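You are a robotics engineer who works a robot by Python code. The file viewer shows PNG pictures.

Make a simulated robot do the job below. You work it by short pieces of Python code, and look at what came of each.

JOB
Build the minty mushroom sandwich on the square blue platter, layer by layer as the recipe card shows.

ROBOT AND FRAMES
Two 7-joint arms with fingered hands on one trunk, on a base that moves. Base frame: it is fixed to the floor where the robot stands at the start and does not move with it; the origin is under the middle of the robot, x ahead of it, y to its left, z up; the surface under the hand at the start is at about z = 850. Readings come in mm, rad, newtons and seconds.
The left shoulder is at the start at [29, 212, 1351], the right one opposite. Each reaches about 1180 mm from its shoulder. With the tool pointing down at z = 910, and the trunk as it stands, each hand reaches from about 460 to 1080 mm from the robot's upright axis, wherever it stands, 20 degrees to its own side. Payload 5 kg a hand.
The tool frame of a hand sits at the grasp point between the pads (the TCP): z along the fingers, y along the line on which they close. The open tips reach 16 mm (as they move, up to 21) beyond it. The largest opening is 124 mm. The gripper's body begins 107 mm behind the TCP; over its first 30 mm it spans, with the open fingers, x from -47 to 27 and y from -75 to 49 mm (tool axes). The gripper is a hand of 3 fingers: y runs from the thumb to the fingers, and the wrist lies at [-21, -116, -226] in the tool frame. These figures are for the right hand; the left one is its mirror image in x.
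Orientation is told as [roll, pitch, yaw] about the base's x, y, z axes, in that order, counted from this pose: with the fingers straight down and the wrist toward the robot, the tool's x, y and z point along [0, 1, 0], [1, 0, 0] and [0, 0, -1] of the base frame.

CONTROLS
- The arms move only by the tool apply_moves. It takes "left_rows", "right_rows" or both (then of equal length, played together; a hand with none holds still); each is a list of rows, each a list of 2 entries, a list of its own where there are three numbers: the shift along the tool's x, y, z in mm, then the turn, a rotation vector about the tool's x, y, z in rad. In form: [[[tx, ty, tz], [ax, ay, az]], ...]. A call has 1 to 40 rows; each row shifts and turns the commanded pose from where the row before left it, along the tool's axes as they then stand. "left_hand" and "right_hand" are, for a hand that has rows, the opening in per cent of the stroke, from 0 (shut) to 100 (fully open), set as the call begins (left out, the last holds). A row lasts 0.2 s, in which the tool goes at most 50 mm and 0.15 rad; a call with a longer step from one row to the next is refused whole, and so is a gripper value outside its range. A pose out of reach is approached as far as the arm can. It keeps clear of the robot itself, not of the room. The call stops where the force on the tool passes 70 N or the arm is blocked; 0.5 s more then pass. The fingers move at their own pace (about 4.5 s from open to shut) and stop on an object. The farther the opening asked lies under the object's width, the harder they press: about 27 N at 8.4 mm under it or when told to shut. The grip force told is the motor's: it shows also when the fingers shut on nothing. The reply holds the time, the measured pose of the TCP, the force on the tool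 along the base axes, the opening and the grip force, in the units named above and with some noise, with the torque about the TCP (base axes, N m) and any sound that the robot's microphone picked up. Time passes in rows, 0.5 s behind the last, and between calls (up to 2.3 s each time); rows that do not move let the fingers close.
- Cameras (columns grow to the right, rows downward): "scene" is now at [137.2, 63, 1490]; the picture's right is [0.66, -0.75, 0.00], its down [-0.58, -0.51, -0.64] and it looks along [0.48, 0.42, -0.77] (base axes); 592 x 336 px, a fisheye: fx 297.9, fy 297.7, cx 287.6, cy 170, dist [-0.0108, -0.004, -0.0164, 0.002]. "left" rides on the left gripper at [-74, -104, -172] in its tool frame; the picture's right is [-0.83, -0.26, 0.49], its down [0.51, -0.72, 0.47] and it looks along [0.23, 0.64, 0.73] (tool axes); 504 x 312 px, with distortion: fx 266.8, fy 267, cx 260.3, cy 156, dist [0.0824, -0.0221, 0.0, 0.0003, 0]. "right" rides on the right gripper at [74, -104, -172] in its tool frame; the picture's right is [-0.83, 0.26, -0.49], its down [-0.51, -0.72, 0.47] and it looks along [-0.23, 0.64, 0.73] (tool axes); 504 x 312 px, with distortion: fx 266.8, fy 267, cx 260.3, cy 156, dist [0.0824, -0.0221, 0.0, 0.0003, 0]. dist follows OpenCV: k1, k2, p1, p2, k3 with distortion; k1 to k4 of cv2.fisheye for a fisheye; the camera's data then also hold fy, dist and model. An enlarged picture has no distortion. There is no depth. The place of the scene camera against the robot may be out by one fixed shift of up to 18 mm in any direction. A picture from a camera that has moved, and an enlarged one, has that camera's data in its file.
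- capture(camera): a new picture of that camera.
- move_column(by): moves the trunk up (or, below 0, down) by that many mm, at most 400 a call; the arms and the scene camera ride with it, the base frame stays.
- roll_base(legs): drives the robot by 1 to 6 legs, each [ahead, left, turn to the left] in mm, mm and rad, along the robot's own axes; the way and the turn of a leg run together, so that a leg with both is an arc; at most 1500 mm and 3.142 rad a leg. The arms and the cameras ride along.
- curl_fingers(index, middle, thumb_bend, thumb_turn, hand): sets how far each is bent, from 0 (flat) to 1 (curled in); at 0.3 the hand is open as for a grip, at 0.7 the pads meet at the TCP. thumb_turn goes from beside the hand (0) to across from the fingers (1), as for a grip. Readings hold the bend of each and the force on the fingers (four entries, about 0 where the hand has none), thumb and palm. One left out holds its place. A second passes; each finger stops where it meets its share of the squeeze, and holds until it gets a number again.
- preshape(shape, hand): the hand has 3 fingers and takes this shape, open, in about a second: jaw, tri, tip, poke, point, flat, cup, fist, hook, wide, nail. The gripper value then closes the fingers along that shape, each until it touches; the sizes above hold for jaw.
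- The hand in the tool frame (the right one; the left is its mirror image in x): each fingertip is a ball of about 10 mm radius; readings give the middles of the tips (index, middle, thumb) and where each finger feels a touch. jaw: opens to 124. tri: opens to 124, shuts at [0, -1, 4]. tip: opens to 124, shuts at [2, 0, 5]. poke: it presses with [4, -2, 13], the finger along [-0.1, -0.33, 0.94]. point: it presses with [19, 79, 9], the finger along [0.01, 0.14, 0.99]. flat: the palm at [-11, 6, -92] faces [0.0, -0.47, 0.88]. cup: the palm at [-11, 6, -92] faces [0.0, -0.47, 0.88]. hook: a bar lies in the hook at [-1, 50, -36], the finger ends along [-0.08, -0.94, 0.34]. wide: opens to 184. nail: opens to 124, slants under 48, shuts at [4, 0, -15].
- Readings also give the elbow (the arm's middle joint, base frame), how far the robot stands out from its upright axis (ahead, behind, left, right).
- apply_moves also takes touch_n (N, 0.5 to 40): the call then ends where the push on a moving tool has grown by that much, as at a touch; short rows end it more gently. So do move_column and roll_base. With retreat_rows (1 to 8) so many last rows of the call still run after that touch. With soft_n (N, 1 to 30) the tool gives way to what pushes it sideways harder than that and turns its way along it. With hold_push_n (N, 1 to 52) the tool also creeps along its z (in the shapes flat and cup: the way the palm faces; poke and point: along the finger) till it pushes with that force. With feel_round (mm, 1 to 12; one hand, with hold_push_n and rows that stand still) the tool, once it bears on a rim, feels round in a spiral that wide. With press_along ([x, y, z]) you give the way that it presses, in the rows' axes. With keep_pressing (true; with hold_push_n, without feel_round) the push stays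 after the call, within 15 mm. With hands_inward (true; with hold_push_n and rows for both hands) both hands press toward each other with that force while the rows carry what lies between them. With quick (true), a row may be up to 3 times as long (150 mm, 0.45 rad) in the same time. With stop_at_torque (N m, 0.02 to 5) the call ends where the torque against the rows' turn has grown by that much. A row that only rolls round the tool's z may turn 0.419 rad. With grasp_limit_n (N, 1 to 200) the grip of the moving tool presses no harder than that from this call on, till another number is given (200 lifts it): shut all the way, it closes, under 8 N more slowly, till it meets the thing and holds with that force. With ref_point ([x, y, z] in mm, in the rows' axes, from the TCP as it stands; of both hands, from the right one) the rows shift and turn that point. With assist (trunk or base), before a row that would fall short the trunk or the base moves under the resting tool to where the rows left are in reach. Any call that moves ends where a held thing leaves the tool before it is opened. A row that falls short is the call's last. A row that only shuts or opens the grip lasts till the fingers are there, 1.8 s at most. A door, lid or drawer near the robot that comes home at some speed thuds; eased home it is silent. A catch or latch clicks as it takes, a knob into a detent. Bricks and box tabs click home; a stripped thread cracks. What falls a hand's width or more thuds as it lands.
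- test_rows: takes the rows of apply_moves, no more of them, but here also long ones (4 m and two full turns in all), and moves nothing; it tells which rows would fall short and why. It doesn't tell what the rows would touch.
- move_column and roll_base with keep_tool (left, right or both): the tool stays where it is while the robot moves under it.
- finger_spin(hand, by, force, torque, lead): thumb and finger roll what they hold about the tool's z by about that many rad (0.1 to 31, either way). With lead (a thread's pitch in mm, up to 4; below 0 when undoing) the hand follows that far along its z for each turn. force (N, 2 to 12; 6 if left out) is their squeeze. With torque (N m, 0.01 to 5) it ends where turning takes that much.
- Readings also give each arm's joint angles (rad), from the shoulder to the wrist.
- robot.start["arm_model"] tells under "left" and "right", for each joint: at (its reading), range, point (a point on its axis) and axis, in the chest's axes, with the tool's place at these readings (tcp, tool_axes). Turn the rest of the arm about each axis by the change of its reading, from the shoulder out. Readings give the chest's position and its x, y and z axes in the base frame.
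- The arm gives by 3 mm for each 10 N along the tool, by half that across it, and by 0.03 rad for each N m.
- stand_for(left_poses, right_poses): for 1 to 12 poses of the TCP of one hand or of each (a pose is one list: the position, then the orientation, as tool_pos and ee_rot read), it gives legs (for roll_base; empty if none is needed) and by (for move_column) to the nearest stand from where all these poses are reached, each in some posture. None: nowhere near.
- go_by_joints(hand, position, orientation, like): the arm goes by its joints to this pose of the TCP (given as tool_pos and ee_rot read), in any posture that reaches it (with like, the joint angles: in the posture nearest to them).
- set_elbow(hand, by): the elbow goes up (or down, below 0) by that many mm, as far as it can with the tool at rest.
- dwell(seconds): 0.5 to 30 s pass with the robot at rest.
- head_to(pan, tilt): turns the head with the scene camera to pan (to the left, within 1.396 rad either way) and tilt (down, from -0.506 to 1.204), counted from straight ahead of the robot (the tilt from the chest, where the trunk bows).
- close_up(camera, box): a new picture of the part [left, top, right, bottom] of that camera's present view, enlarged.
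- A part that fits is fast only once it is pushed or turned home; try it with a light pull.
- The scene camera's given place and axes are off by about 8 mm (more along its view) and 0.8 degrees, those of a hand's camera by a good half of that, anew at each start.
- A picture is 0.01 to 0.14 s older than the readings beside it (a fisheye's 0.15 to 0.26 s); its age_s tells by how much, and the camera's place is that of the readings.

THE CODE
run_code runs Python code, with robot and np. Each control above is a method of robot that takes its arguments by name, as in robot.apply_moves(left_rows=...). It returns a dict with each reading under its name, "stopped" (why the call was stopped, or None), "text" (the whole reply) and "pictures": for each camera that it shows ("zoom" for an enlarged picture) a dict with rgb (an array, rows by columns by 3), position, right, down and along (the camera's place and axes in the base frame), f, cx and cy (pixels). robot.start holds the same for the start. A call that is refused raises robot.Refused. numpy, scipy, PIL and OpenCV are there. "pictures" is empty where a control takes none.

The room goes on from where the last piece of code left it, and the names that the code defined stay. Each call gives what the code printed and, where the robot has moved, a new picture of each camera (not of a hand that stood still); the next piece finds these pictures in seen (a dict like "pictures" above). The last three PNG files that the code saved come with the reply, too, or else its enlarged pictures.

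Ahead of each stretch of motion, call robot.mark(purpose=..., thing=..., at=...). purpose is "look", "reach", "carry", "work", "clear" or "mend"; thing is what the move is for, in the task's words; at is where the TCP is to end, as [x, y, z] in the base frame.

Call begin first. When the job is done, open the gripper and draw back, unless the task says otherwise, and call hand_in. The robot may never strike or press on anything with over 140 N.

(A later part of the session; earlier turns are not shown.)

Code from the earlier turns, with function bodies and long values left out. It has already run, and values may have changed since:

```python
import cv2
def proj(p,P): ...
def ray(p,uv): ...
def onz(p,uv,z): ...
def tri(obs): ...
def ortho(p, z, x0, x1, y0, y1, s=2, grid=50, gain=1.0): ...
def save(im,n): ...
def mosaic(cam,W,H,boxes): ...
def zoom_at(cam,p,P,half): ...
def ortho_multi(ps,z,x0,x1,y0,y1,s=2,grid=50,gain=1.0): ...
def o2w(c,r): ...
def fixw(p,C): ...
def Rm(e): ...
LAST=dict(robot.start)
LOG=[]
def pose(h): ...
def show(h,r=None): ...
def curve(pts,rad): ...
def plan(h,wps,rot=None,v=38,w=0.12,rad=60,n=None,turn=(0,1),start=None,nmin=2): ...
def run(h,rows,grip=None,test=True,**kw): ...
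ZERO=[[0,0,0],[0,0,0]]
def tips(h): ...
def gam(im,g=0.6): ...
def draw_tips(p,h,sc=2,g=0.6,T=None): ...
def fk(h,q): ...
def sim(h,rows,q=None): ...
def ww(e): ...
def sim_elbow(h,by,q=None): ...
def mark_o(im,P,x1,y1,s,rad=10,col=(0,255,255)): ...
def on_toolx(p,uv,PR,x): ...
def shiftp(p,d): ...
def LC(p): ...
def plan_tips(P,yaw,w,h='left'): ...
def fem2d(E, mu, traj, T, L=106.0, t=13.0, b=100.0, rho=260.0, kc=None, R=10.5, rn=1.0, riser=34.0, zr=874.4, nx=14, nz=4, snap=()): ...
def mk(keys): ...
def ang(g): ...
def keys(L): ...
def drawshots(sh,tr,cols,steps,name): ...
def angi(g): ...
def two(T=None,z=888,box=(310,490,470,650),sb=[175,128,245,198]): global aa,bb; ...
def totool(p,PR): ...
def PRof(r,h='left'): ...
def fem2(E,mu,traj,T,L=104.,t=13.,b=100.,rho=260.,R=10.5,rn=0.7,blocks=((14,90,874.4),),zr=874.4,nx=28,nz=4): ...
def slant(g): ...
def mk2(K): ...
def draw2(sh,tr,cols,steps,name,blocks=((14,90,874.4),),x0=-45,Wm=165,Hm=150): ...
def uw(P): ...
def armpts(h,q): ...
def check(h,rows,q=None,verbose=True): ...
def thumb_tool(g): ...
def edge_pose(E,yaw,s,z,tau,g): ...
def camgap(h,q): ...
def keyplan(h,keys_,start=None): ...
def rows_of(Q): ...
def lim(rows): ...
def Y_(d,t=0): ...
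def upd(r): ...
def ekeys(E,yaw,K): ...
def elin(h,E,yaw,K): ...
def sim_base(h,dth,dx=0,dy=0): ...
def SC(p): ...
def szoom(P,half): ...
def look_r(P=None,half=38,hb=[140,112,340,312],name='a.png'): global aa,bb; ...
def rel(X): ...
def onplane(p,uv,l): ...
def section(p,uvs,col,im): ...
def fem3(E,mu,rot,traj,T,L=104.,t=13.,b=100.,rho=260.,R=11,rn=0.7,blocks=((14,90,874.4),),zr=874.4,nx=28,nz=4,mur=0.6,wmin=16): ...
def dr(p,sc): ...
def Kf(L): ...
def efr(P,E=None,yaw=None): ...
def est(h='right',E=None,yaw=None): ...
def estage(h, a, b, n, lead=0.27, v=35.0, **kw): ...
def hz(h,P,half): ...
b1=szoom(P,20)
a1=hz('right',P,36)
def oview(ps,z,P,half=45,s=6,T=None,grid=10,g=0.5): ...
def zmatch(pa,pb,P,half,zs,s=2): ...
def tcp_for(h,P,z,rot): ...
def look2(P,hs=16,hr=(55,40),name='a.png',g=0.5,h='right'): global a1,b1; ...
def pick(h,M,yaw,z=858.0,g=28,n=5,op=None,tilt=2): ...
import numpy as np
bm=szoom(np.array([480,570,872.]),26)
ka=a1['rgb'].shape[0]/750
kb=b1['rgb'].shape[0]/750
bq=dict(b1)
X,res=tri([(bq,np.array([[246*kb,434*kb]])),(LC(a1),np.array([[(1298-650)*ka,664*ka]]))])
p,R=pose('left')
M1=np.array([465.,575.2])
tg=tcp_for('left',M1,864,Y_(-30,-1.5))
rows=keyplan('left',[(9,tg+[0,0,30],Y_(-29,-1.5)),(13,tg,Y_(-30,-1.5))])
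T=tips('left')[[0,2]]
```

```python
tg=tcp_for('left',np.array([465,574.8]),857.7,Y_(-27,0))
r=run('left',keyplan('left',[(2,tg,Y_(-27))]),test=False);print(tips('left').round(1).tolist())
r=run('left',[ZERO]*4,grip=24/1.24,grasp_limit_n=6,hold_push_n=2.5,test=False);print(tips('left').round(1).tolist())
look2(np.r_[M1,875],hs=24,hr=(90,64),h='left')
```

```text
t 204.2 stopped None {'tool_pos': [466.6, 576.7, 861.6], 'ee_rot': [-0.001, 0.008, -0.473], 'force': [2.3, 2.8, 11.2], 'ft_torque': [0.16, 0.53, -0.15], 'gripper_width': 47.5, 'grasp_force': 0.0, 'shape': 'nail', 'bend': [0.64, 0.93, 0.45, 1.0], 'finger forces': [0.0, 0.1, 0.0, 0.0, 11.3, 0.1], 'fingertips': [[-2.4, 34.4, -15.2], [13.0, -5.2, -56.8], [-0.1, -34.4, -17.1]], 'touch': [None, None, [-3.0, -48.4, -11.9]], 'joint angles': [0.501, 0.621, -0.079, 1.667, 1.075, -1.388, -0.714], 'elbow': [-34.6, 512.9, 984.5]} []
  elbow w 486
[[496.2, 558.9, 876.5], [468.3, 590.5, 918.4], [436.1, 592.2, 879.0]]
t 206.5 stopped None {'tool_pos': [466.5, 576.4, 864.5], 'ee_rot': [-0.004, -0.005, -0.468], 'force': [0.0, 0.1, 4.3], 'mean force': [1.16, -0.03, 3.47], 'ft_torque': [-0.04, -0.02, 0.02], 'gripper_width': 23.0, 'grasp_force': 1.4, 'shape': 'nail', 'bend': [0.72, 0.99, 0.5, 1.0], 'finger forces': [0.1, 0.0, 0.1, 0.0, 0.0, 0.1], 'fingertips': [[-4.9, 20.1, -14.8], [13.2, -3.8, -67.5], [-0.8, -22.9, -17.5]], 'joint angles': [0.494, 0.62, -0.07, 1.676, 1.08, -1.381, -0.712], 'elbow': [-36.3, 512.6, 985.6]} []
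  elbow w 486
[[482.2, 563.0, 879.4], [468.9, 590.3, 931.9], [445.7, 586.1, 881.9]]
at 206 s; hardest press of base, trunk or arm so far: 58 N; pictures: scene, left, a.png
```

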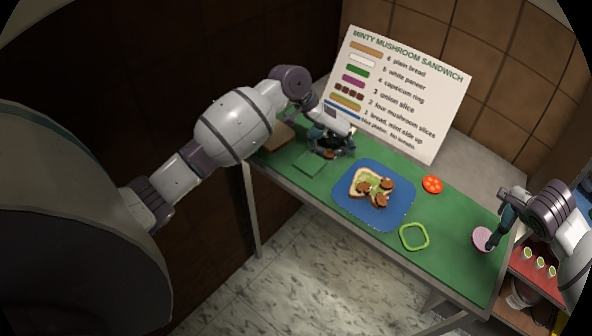

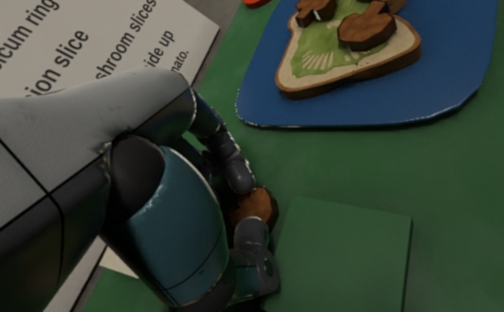

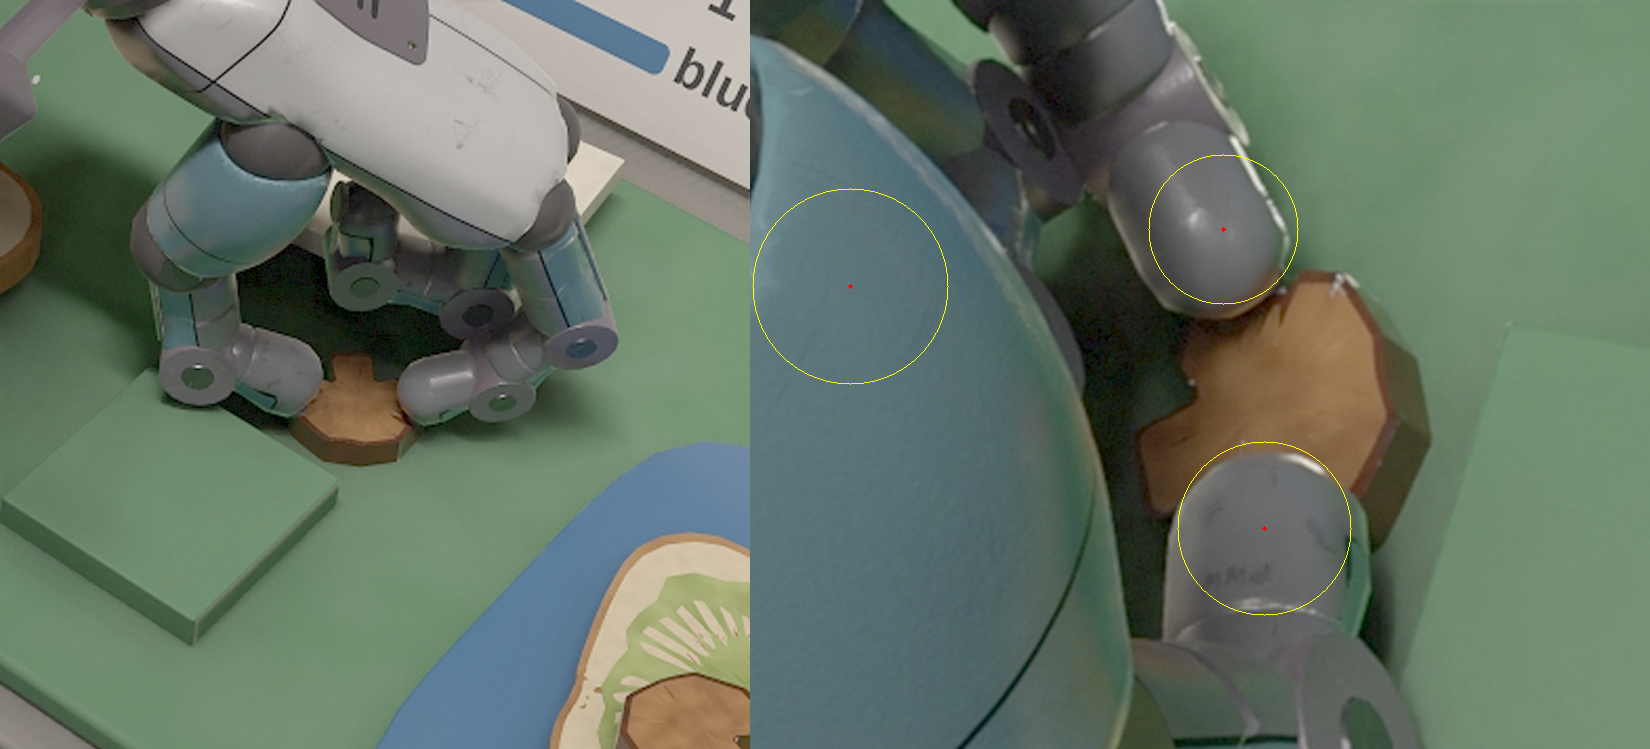

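```python
p,R=pose('left')
r=run('left',keyplan('left',[(3,p+[16,-9,-0.5],Y_(-27))]),test=False)
p,R=pose('left')
r=run('left',keyplan('left',[(3,p+[-1,-1,0],Y_(-27)),(5,p+[-1.5,-1.5,-3],Y_(-27))]),grip=48/1.24,grasp_limit_n=10,test=False);print(tips('left').round(1).tolist())
T=tips('left')[[0,2]];M1=T.mean(0)[:2]
look2(np.r_[M1,875],hs=24,hr=(90,64),h='left')
save(oview([LC(a1)],872,M1,T=np.vstack([T,T.mean(0)])),'o.png')
```

```text
t 207.5 stopped None {'tool_pos': [482.5, 568.4, 865.0], 'ee_rot': [0.007, 0.004, -0.468], 'force': [-2.2, 1.6, 4.6], 'ft_torque': [0.01, 0.06, -0.02], 'gripper_width': 22.2, 'grasp_force': 0.3, 'shape': 'nail', 'bend': [0.72, 0.94, 0.5, 1.0], 'finger forces': [0.1, 0.0, 0.0, 0.1, 0.1, 0.1], 'fingertips': [[-4.9, 20.1, -14.8], [13.4, -5.5, -59.2], [-2.4, -24.5, -16.3]], 'joint angles': [0.524, 0.604, -0.101, 1.665, 1.051, -1.382, -0.695], 'elbow': [-24.0, 510.9, 984.7]} []
  elbow w 480
t 209.8 stopped None {'tool_pos': [480.8, 566.4, 861.6], 'ee_rot': [-0.002, 0.006, -0.477], 'force': [-0.8, 1.1, 0.9], 'ft_torque': [0.02, 0.09, -0.04], 'gripper_width': 48.2, 'grasp_force': 0.0, 'shape': 'nail', 'bend': [0.64, 0.93, 0.44, 1.0], 'finger forces': [0.1, 0.0, 0.2, 0.1, 1.6, 0.0], 'fingertips': [[-2.7, 34.2, -13.9], [12.3, -5.1, -56.8], [-2.7, -35.1, -16.2]], 'touch': [None, None, [-3.1, -62.2, -13.0]], 'joint angles': [0.522, 0.604, -0.105, 1.658, 1.059, -1.382, -0.702], 'elbow': [-23.4, 510.4, 982.3]} []
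  elbow w 479
[[510.0, 548.3, 875.3], [482.3, 579.6, 918.4], [448.5, 580.1, 878.0]]
at 210 s; hardest press of base, trunk or arm so far: 58 N; pictures: scene, left, a.png, o.png
```

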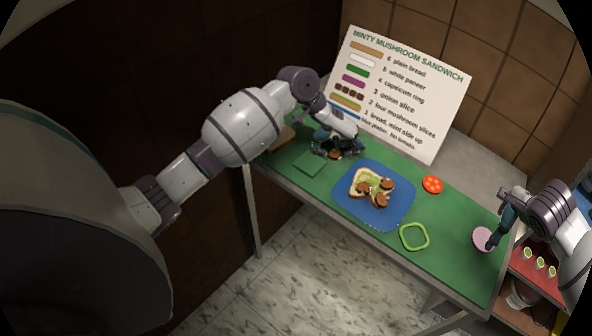

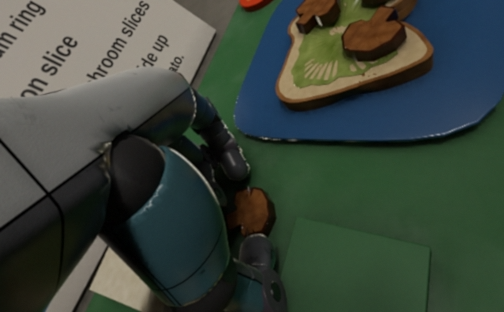

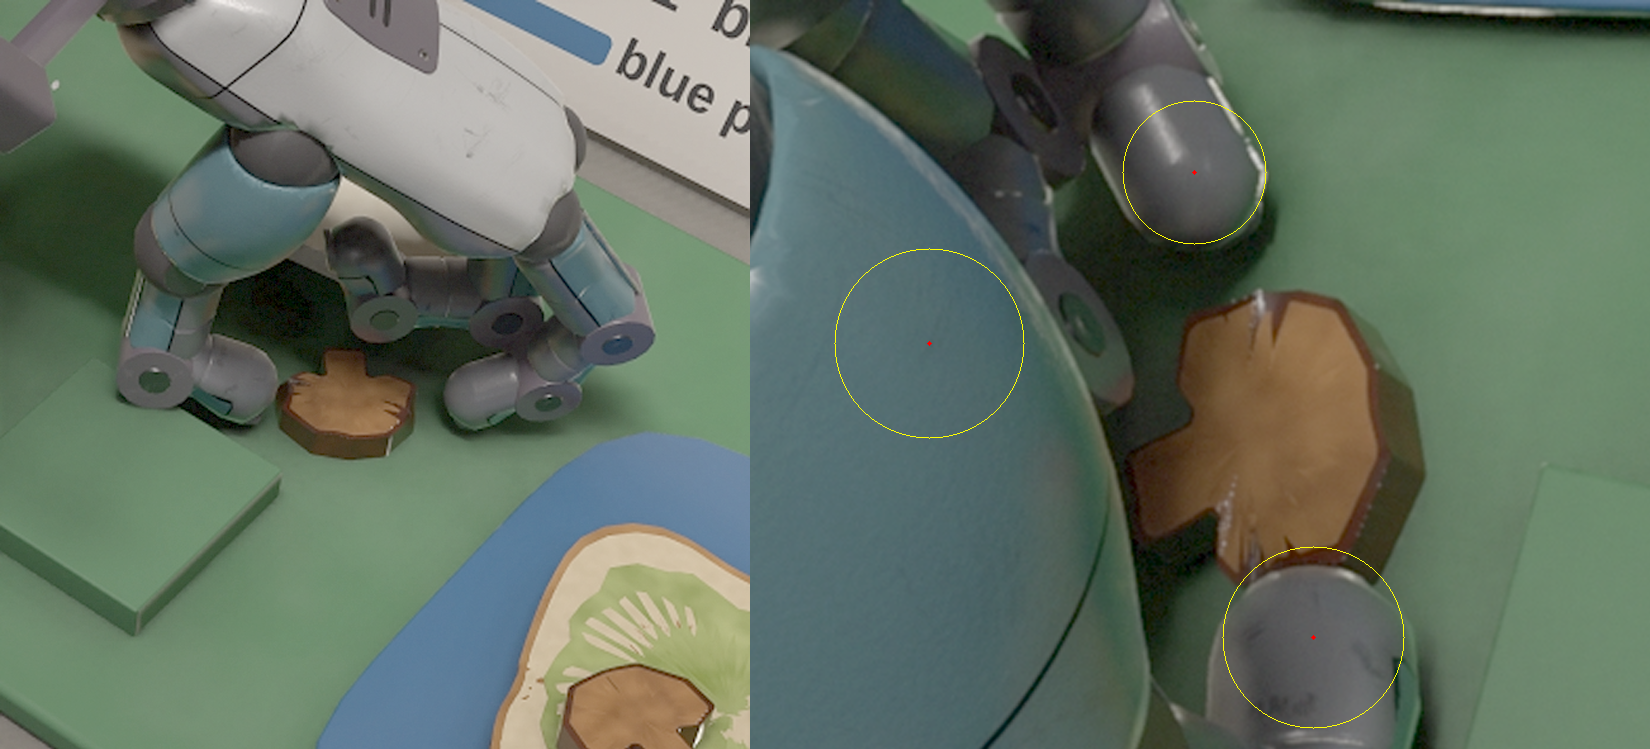

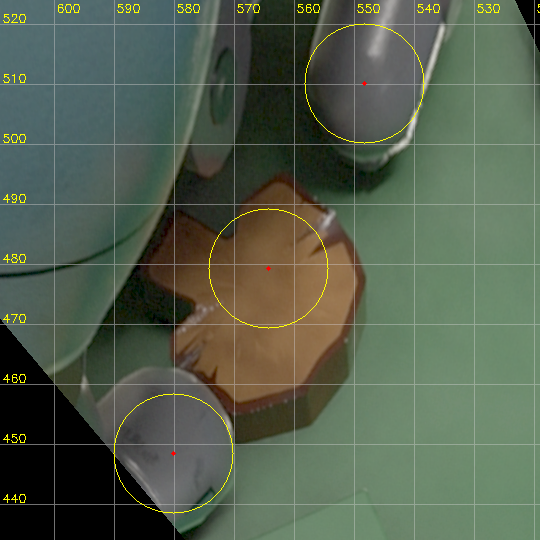

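```python
p,R=pose('left');d=R[:,1]*9+R[:,0]*1.5;d[2]=0
r=run('left',keyplan('left',[(3,p+d,Y_(-29)),(5,p+d+[0.5,0,-4],Y_(-29))]),grip=41/1.24,test=False);print(tips('left').round(1).tolist())
T=tips('left')[[0,2]];M1=T.mean(0)[:2]
look2(np.r_[M1,875],hs=24,hr=(90,64),h='left',name='b.png')
if T[:,2].max()<876.5:
    r=run('left',[ZERO]*4,grip=24/1.24,grasp_limit_n=6,hold_push_n=2.5,test=False);print(tips('left').round(1).tolist())
    look2(np.r_[M1,875],hs=24,hr=(90,64),h='left')
```

```text
t 211.0 stopped None {'tool_pos': [489.2, 563.4, 857.4], 'ee_rot': [-0.003, -0.01, -0.501], 'force': [0.5, -0.6, 2.1], 'ft_torque': [-0.05, -0.05, -0.03], 'gripper_width': 40.7, 'grasp_force': 0.0, 'shape': 'nail', 'bend': [0.68, 0.93, 0.5, 1.0], 'finger forces': [2.8, 0.0, 0.0, 0.0, 0.0, 0.0], 'fingertips': [[-4.7, 30.0, -15.8], [12.7, -3.5, -56.9], [-3.9, -31.1, -16.9]], 'touch': [[-8.1, 25.3, -3.8], None, None], 'joint angles': [0.539, 0.593, -0.115, 1.632, 1.072, -1.374, -0.737], 'elbow': [-13.0, 512.9, 982.8]} []
  elbow w 477
[[513.1, 545.0, 873.5], [491.8, 576.6, 914.2], [459.9, 575.0, 874.0]]
t 213.1 stopped None {'tool_pos': [488.9, 563.3, 857.2], 'ee_rot': [-0.003, -0.009, -0.501], 'force': [-0.7, 0.6, 3.4], 'mean force': [0.63, 0.04, 2.32], 'ft_torque': [-0.03, 0.01, 0.04], 'gripper_width': 29.1, 'grasp_force': 6.4, 'shape': 'nail', 'bend': [0.71, 1.0, 0.5, 1.0], 'finger forces': [0.0, 0.0, 0.0, 0.1, 0.0, 0.0], 'fingertips': [[-4.1, 24.4, -15.4], [12.8, -3.8, -71.3], [-3.1, -26.0, -16.6]], 'joint angles': [0.539, 0.593, -0.115, 1.634, 1.072, -1.375, -0.735], 'elbow': [-13.0, 512.9, 982.8]} []
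  elbow w 477
[[508.2, 548.1, 872.8], [491.3, 576.8, 928.4], [464.5, 573.2, 873.6]]
at 213 s; hardest press of base, trunk or arm so far: 58 N; pictures: scene, left, b.png, a.png
```

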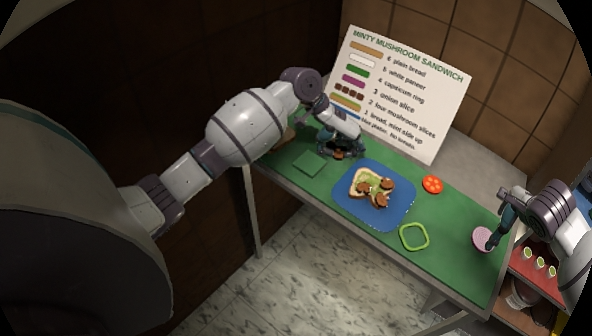

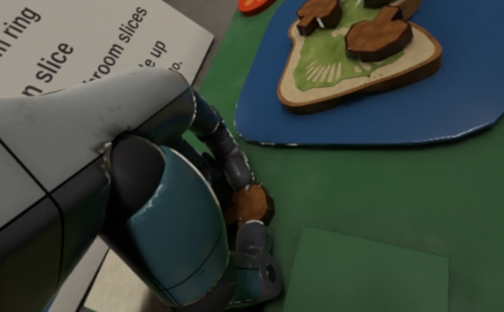

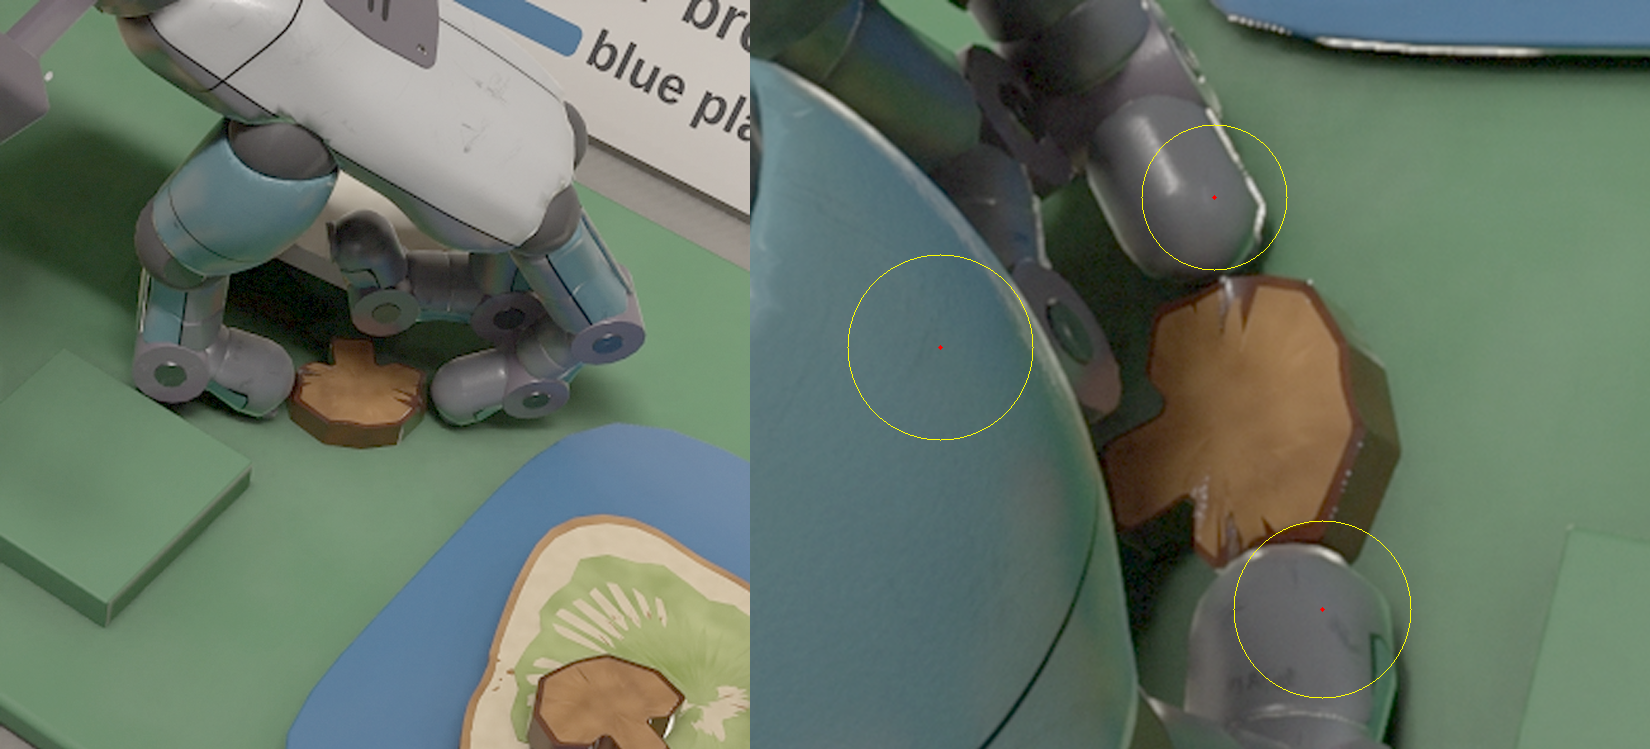

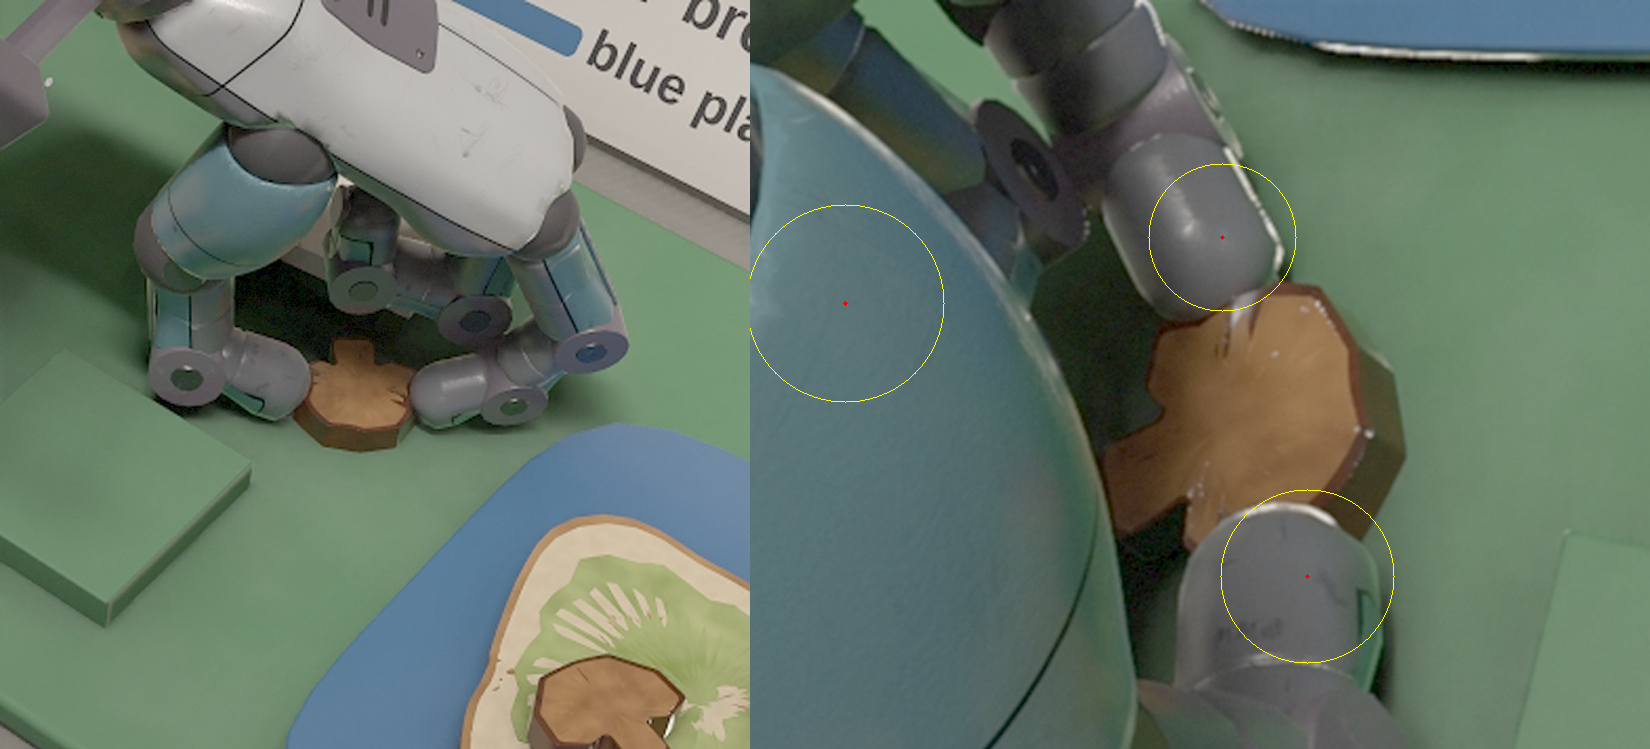

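```python
tg=tcp_for('left',np.array([505,445.]),885,Y_(-17))
robot.mark(purpose='carry',thing='mushroom slice',at=[float(x) for x in tg])
p,R=pose('left')
rows=[ZERO]*3+keyplan('left',[(3,p+[0,-3,24],Y_(-29)),(5,p+[3,-26,40],Y_(-26)),(9,tg+[-2,12,14],Y_(-18)),(12,tg,Y_(-17))]);print(lim(rows));check('left',rows)
r=run('left',rows,grasp_limit_n=8);print(tips('left').round(1))
look2(pose('left')[0]+[0,-25,10],hs=34,hr=(130,90),h='left')
```

```text
(np.float64(24.0), np.float64(0.043))
left 15 rows; max w elbow/fore/mid/wrist [480. 477. 455. 434.] end w [430. 400. 353. 306.] min y [464. 490. 497. 503.] min z [ 950.  983. 1039. 1083.] max u [191. 336. 475. 615.] 
   end q [ 0.49  0.49 -0.19  1.89  0.79 -1.4  -0.32] max|q6| 1.42 elbow [ -9. 464. 950.]
t 216.4 stopped stopped in row 12 (left hand): the held thing left the tool; the commanded pose is now the measured one {'tool_pos': [505.5, 464.8, 896.6], 'ee_rot': [0.001, 0.004, -0.327], 'force': [0.3, 0.0, 1.5], 'ft_torque': [0.01, 0.01, -0.01], 'gripper_width': 24.1, 'grasp_force': 0.1, 'shape': 'nail', 'bend': [0.72, 0.93, 0.5, 1.0], 'finger forces': [0.0, 0.0, 0.1, 0.1, 0.0, 0.0], 'fingertips': [[-4.6, 22.3, -15.3], [12.6, -3.9, -57.3], [-2.4, -23.9, -17.3]], 'joint angles': [0.511, 0.513, -0.176, 1.88, 0.836, -1.417, -0.351], 'elbow': [-5.8, 475.4, 959.0]} []
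  elbow w 440
[[525.2 453.2 911.8]
 [506.1 477.9 953.9]
 [482.2 470.2 914. ]]
at 216 s; hardest press of base, trunk or arm so far: 58 N; pictures: scene, left, a.png
```

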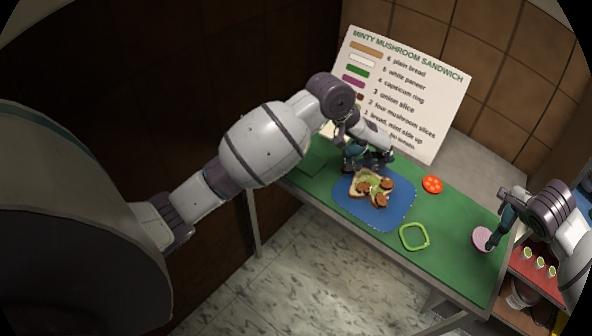

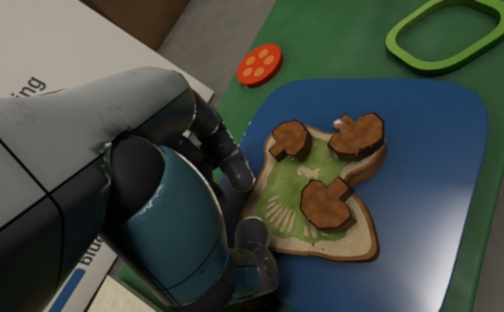

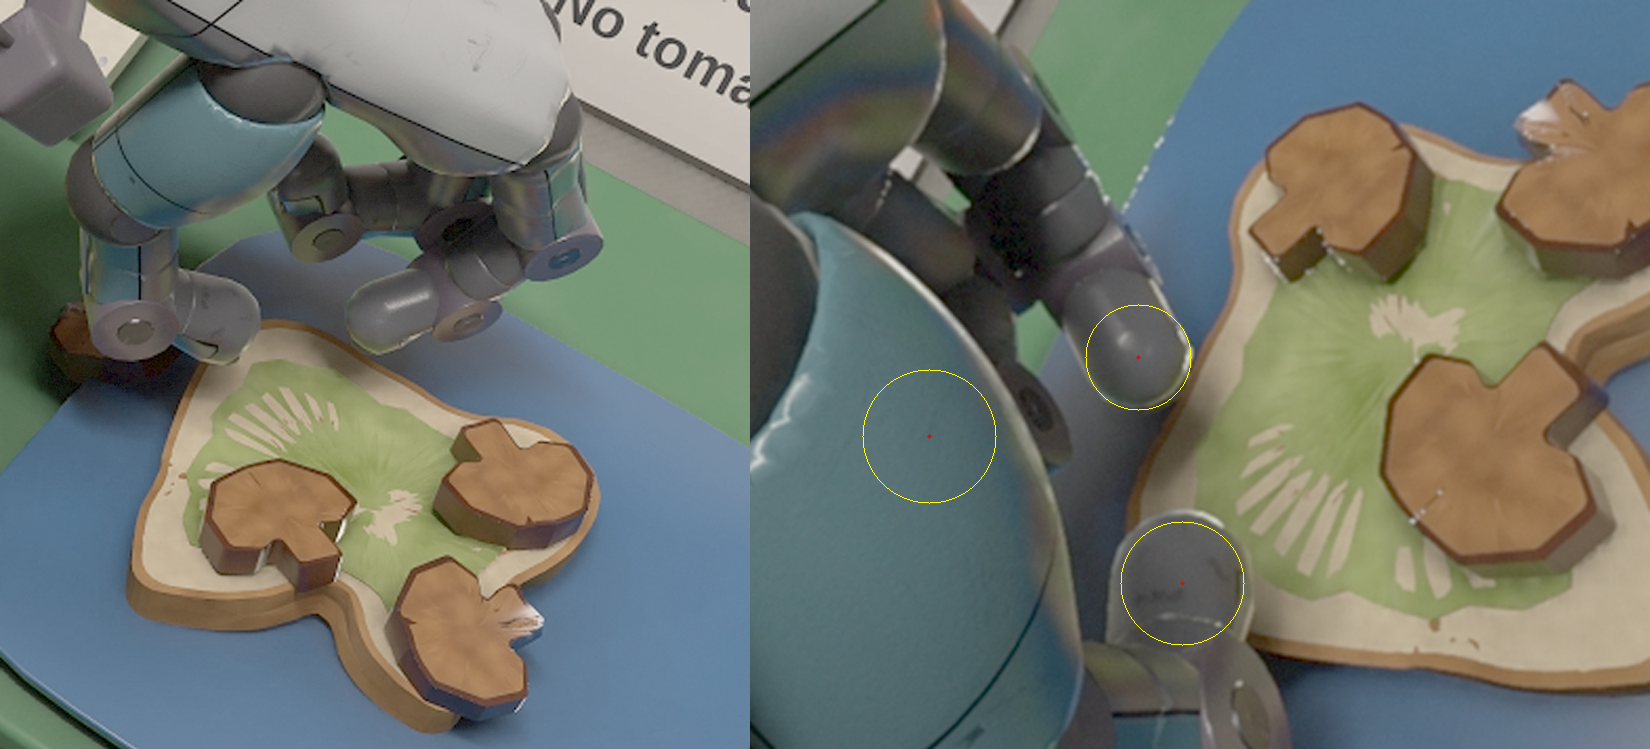

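```python
yw=Y_(-13)
s0_=tcp_for('left',np.array([482,329.]),880,yw);s1_=tcp_for('left',np.array([486.5,349.]),880,yw)
robot.mark(purpose='mend',thing='mushroom slice',at=[float(x) for x in s1_])
p,R=pose('left')
rows=keyplan('left',[(3,p+[-5,-35,10],yw),(7,s0_+[0,6,20],yw),(10,s0_,yw)]);print(lim(rows));check('left',rows)
r=run('left',rows,grip=6/1.24);print(tips('left').round(1))
look2(pose('left')[0]+[0,25,10],hs=30,hr=(110,76),h='left')
bm=szoom(np.array([490,430,885.]),44)
save(oview([bm],[884,897],(495,430),half=110,s=3,grid=20,T=tips('left')[[0,2]]-[6,0.5,0]),'o.png')
```

```text
(np.float64(30.0), np.float64(0.045))
left 10 rows; max w elbow/fore/mid/wrist [437. 407. 361. 314.] end w [387. 332. 267. 202.] min y [409. 410. 394. 379.] min z [ 919.  960. 1034. 1107.] max u [177. 315. 441. 567.] 
   end q [ 0.4   0.4  -0.3   2.09  0.56 -1.44 -0.09] max|q6| 1.48 elbow [-26. 409. 919.]
t 218.8 stopped None {'tool_pos': [482.6, 332.2, 880.9], 'ee_rot': [0.0, 0.001, -0.226], 'force': [0.5, 0.2, 0.0], 'ft_torque': [-0.01, 0.0, -0.02], 'gripper_width': 5.8, 'grasp_force': 0.1, 'shape': 'nail', 'bend': [0.74, 0.93, 0.51, 1.0], 'finger forces': [0.0, 0.0, 0.0, 0.0, 0.0, 0.0], 'fingertips': [[-6.2, 13.6, -14.4], [12.6, -3.9, -57.3], [-3.3, -13.4, -16.3]], 'joint angles': [0.396, 0.4, -0.302, 2.089, 0.559, -1.436, -0.091], 'elbow': [-23.2, 408.9, 918.5]} []
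  elbow w 385
[[494.5 323.1 895.3]
 [481.7 345.3 938.2]
 [468.8 332.  897.2]]
at 219 s; hardest press of base, trunk or arm so far: 58 N; pictures: scene, left, a.png, o.png
```

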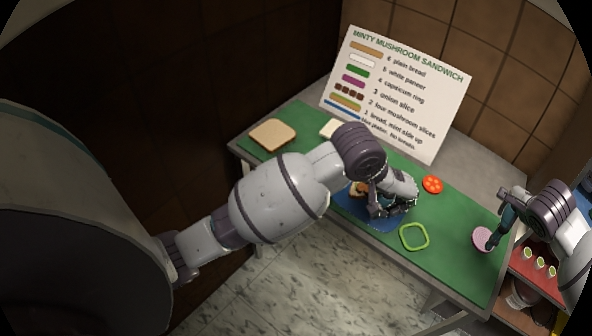

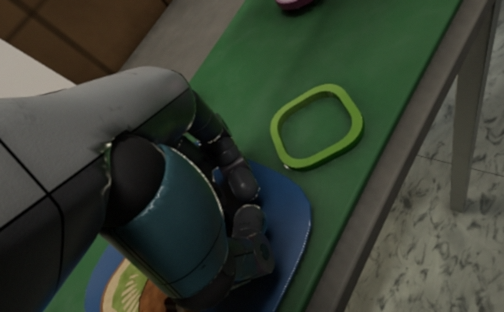

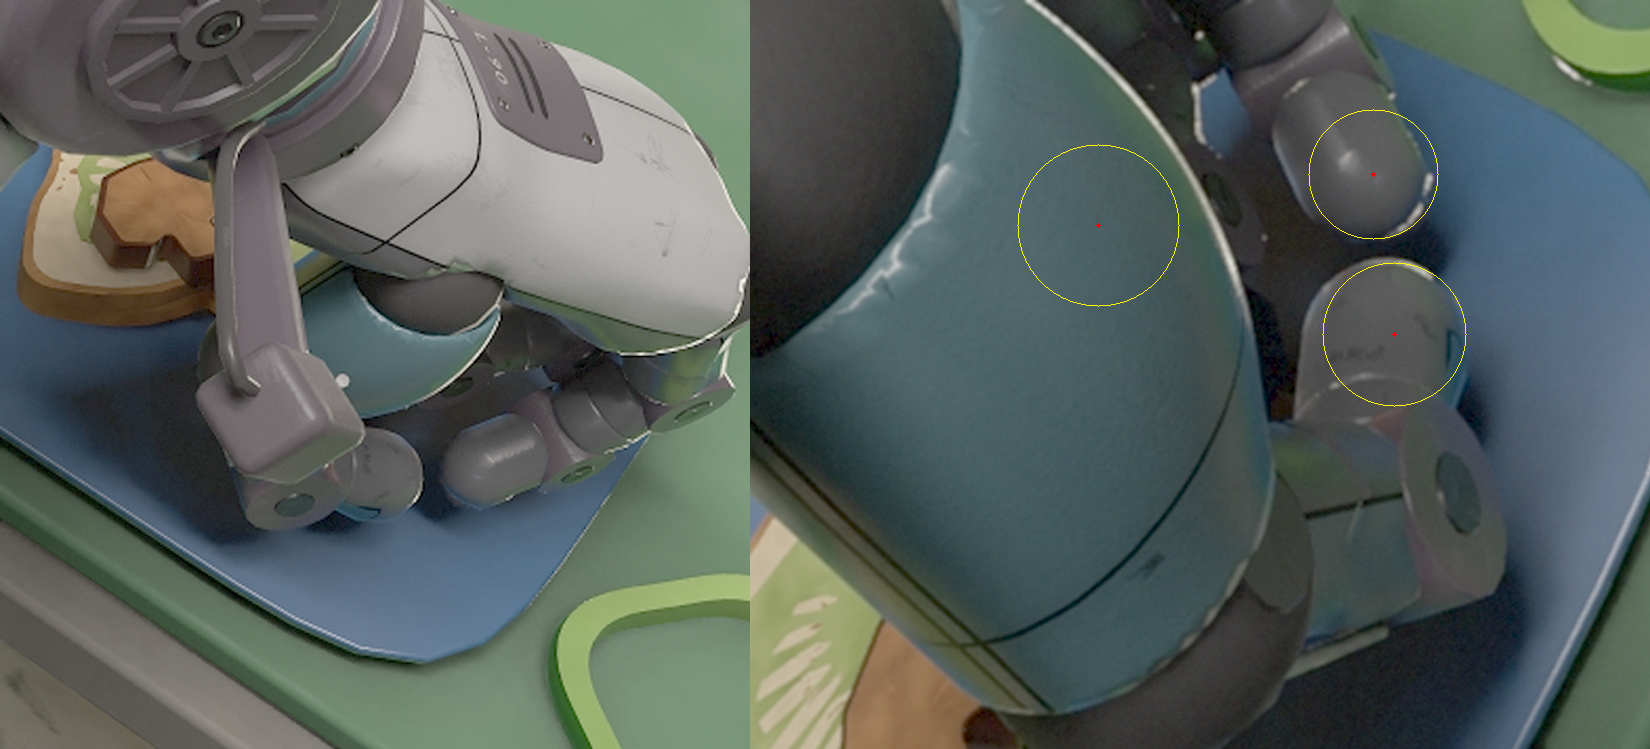

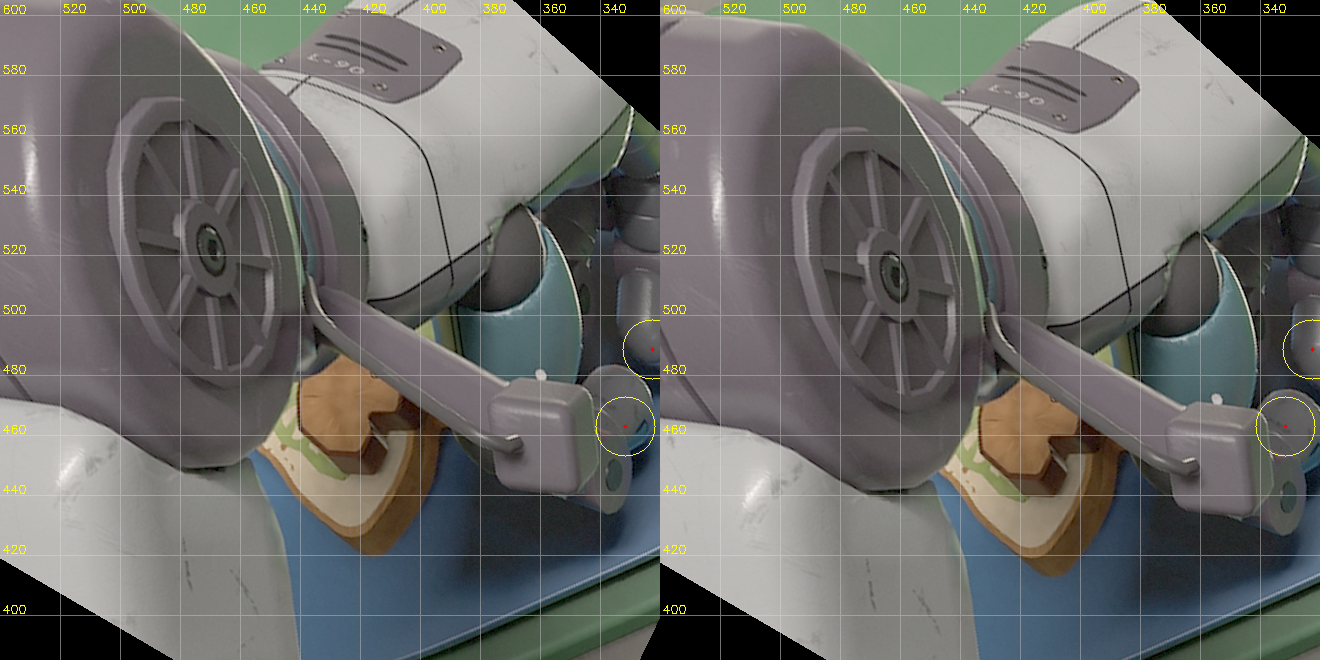

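```python
s1_=tcp_for('left',np.array([486.5,349.5]),880,yw)
r=run('left',keyplan('left',[(4,s1_,yw)]))
robot.mark(purpose='mend',thing='mushroom slice',at=[478,500,870])
p,R=pose('left')
rows=keyplan('left',[(2,p+[-1,-4,16],yw),(4,p+[-2,16,36],Y_(-12)),(11,[468,522,905],Y_(-8))]);print(lim(rows));check('left',rows)
r=run('left',rows,grip=48/1.24);print(tips('left').round(1))
look2(np.array([480,495,878.]),hs=26,hr=(90,62),h='left')
bm=szoom(np.array([490,430,885.]),44)
save(oview([bm],[884,897],(495,430),half=110,s=3,grid=20),'o.png')
```

```text
t 219.8 stopped None {'tool_pos': [487.8, 354.3, 879.2], 'ee_rot': [-0.002, 0.001, -0.226], 'force': [0.7, 0.2, -0.6], 'ft_torque': [0.01, 0.03, -0.01], 'gripper_width': 5.8, 'grasp_force': 0.1, 'shape': 'nail', 'bend': [0.74, 0.93, 0.51, 1.0], 'finger forces': [0.1, 0.0, 0.0, 0.0, 0.0, 0.0], 'fingertips': [[-6.2, 13.6, -14.4], [12.6, -3.9, -57.3], [-3.3, -13.4, -16.3]], 'joint angles': [0.41, 0.421, -0.279, 2.056, 0.595, -1.422, -0.117], 'elbow': [-22.5, 422.4, 922.5]} []
  elbow w 398
(np.float64(27.8), np.float64(0.012))
left 11 rows; max w elbow/fore/mid/wrist [467. 449. 413. 377.] end w [467. 449. 413. 377.] min y [423. 427. 412. 398.] min z [ 925.  966. 1039. 1112.] max u [157. 286. 416. 546.] 
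   end q [ 0.43  0.57 -0.06  1.92  0.8  -1.4  -0.24] max|q6| 1.49 elbow [-48. 487. 962.]
t 222.4 stopped None {'tool_pos': [467.4, 520.5, 905.4], 'ee_rot': [0.0, -0.005, -0.144], 'force': [0.0, 0.4, -0.9], 'ft_torque': [0.0, 0.01, 0.02], 'gripper_width': 48.8, 'grasp_force': 0.1, 'shape': 'nail', 'bend': [0.64, 0.93, 0.45, 1.0], 'finger forces': [0.1, 0.0, 0.0, 0.0, 0.1, 0.0], 'fingertips': [[-2.9, 34.5, -13.8], [12.6, -3.9, -57.3], [-3.4, -34.0, -16.4]], 'joint angles': [0.429, 0.564, -0.061, 1.927, 0.805, -1.4, -0.248], 'elbow': [-48.4, 484.4, 962.1]} []
  elbow w 465
[[501.1 512.7 919.4]
 [465.1 533.6 962.7]
 [433.2 522.  921.6]]
at 222 s; hardest press of base, trunk or arm so far: 58 N; pictures: scene, left, a.png, o.png
```

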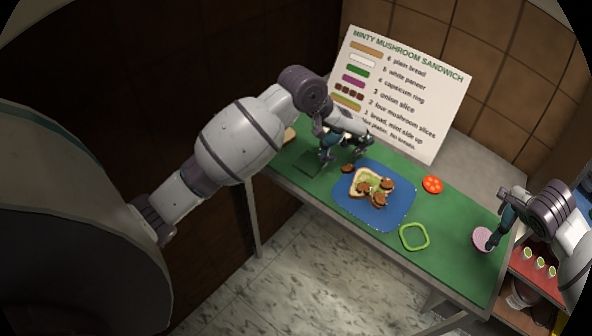

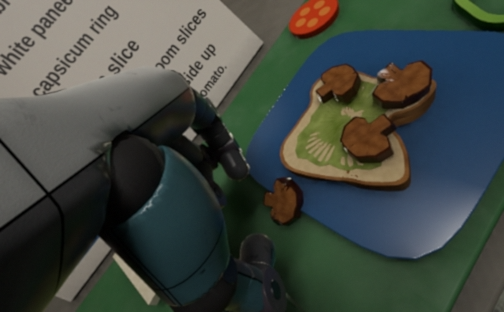

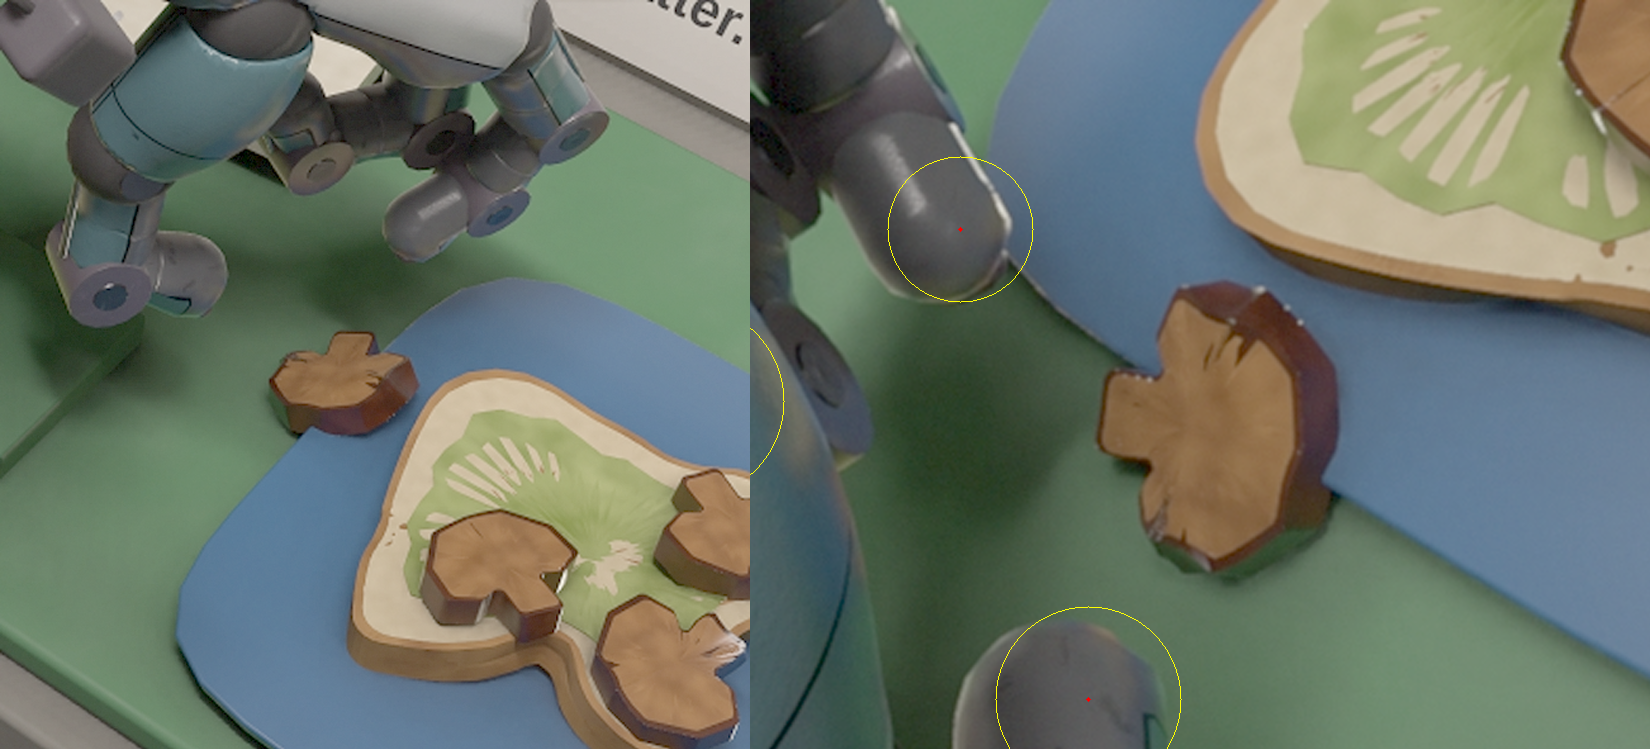

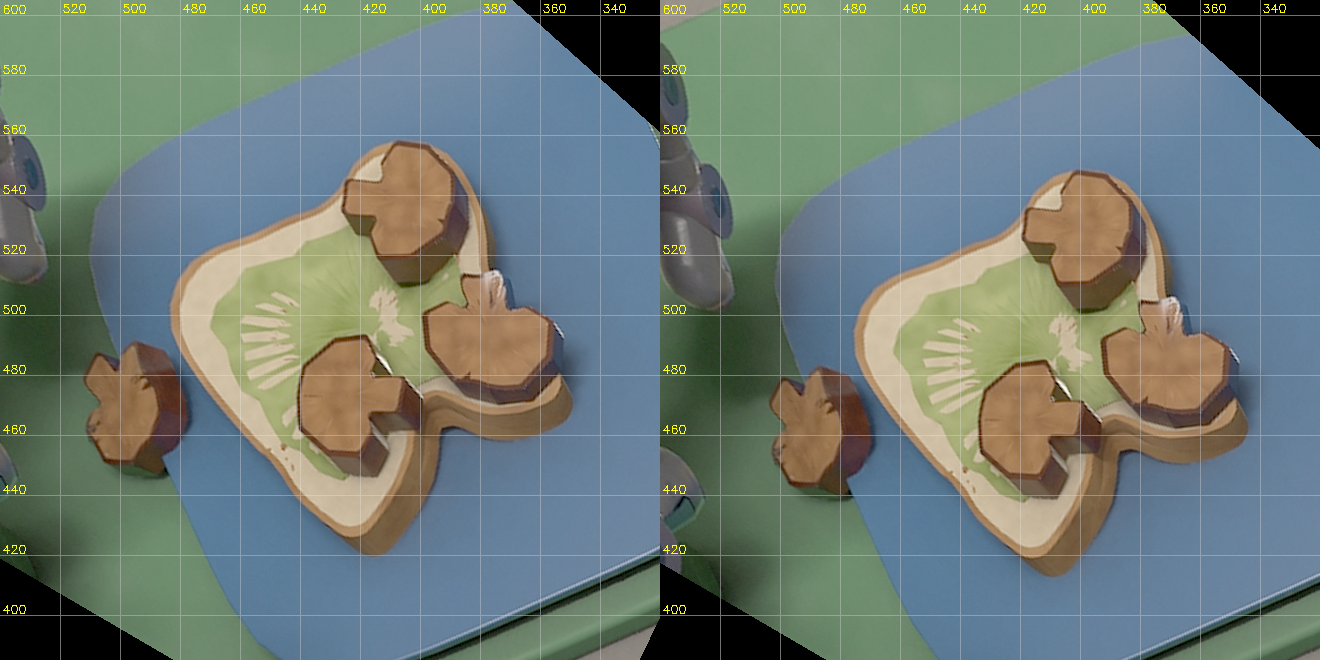

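```python
def tri2(pairs,off=(5.5,0,0),h='left'):
    ka=a1['rgb'].shape[0]/750;kb=b1['rgb'].shape[0]/750
    bq=dict(b1);bq['position']=np.array(b1['position'])+off;out=[]
    for (u,v),(U,V) in pairs:
        X,res=tri([(bq,np.array([[u*kb,v*kb]])),(LC(a1) if h=='left' else a1,np.array([[(U-650)*ka,V*ka]]))]);out.append(X)
        print(X.round(1),round(res[0],1),'u,tw',round(X[:2]@[0.918,0.396],1),round(X[:2]@[-0.396,0.918],1))
    return np.array(out)
V=tri2([((336,332),(1098,448)),((373,333),(1106,372)),((398,354),(1178,292)),((388,388),(1288,342)),((323,408),(1284,530)),((284,400),(1212,568)),((292,353),(1140,522)),((312,427),(1325,482))])
n_=np.linalg.svd(V[:7]-V[:7].mean(0))[2][2];print(n_*np.sign(n_[2]),V[:7].mean(0))
```

```text
[492.5 521.4 869.9] 0.0 u,tw 658.6 283.7
[499.5 513.7 874.1] 0.1 u,tw 662.0 273.8
[493.6 495.7 887. ] 0.4 u,tw 649.4 259.6
[482.3 487.3 883.5] 2.9 u,tw 635.7 256.3
[474.8 505.2 858.5] 4.4 u,tw 635.9 275.8
[477.4 520.3 847.7] 0.0 u,tw 644.3 288.5
[477.7 520.9 869.2] 0.7 u,tw 644.8 289.0
[467.2 495.1 868.3] 0.2 u,tw 624.9 269.5
[-0.64  0.44  0.62] [485.4  509.21 869.96]
at 222 s; hardest press of base, trunk or arm so far: 58 N; pictures: none, as the robot has not moved
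```

```python
U_=np.array([0.9184,0.3955,0]);W_=np.array([-0.3955,0.9184,0]);Z_=np.array([0,0,1.])
def planeview(p,O,e1,e2,half=35,s=6):
    a=half-np.arange(2*half*s)/s;A,B=np.meshgrid(a,a,indexing='ij');P=O+A[...,None]*e1+B[...,None]*e2
    uv=proj(p,P).astype(np.float32);im=np.ascontiguousarray(gam(cv2.remap(p['rgb'],uv[...,0],uv[...,1],cv2.INTER_CUBIC),0.5))
    ov=im.copy()
    for k in range(-30,31,10):
        q=int((half-k)*s);cv2.line(ov,(0,q),(2*half*s,q),(255,255,255),1);cv2.line(ov,(q,0),(q,2*half*s),(255,255,255),1);cv2.putText(im,str(k),(2,q-2),0,0.4,(255,255,0),1);cv2.putText(im,str(k),(q+2,12),0,0.4,(255,255,0),1)
    return cv2.addWeighted(ov,0.2,im,0.8,0)
bq=dict(b1);bq['position']=np.array(b1['position'])+[5.5,0,0]
ims=[]
for p_ in (LC(a1),bq):
    row=[]
    for al in (20,28,36):
        a=np.radians(al);e2=W_*np.cos(a)-Z_*np.sin(a);n=W_*np.sin(a)+Z_*np.cos(a)
        row.append(planeview(p_,U_*640+W_*269+Z_*871+10.5*n,U_,e2))
    ims.append(np.hstack(row))
save(np.vstack(ims),'o.png')
```

```text
at 222 s; hardest press of base, trunk or arm so far: 58 N; pictures: o.png
```

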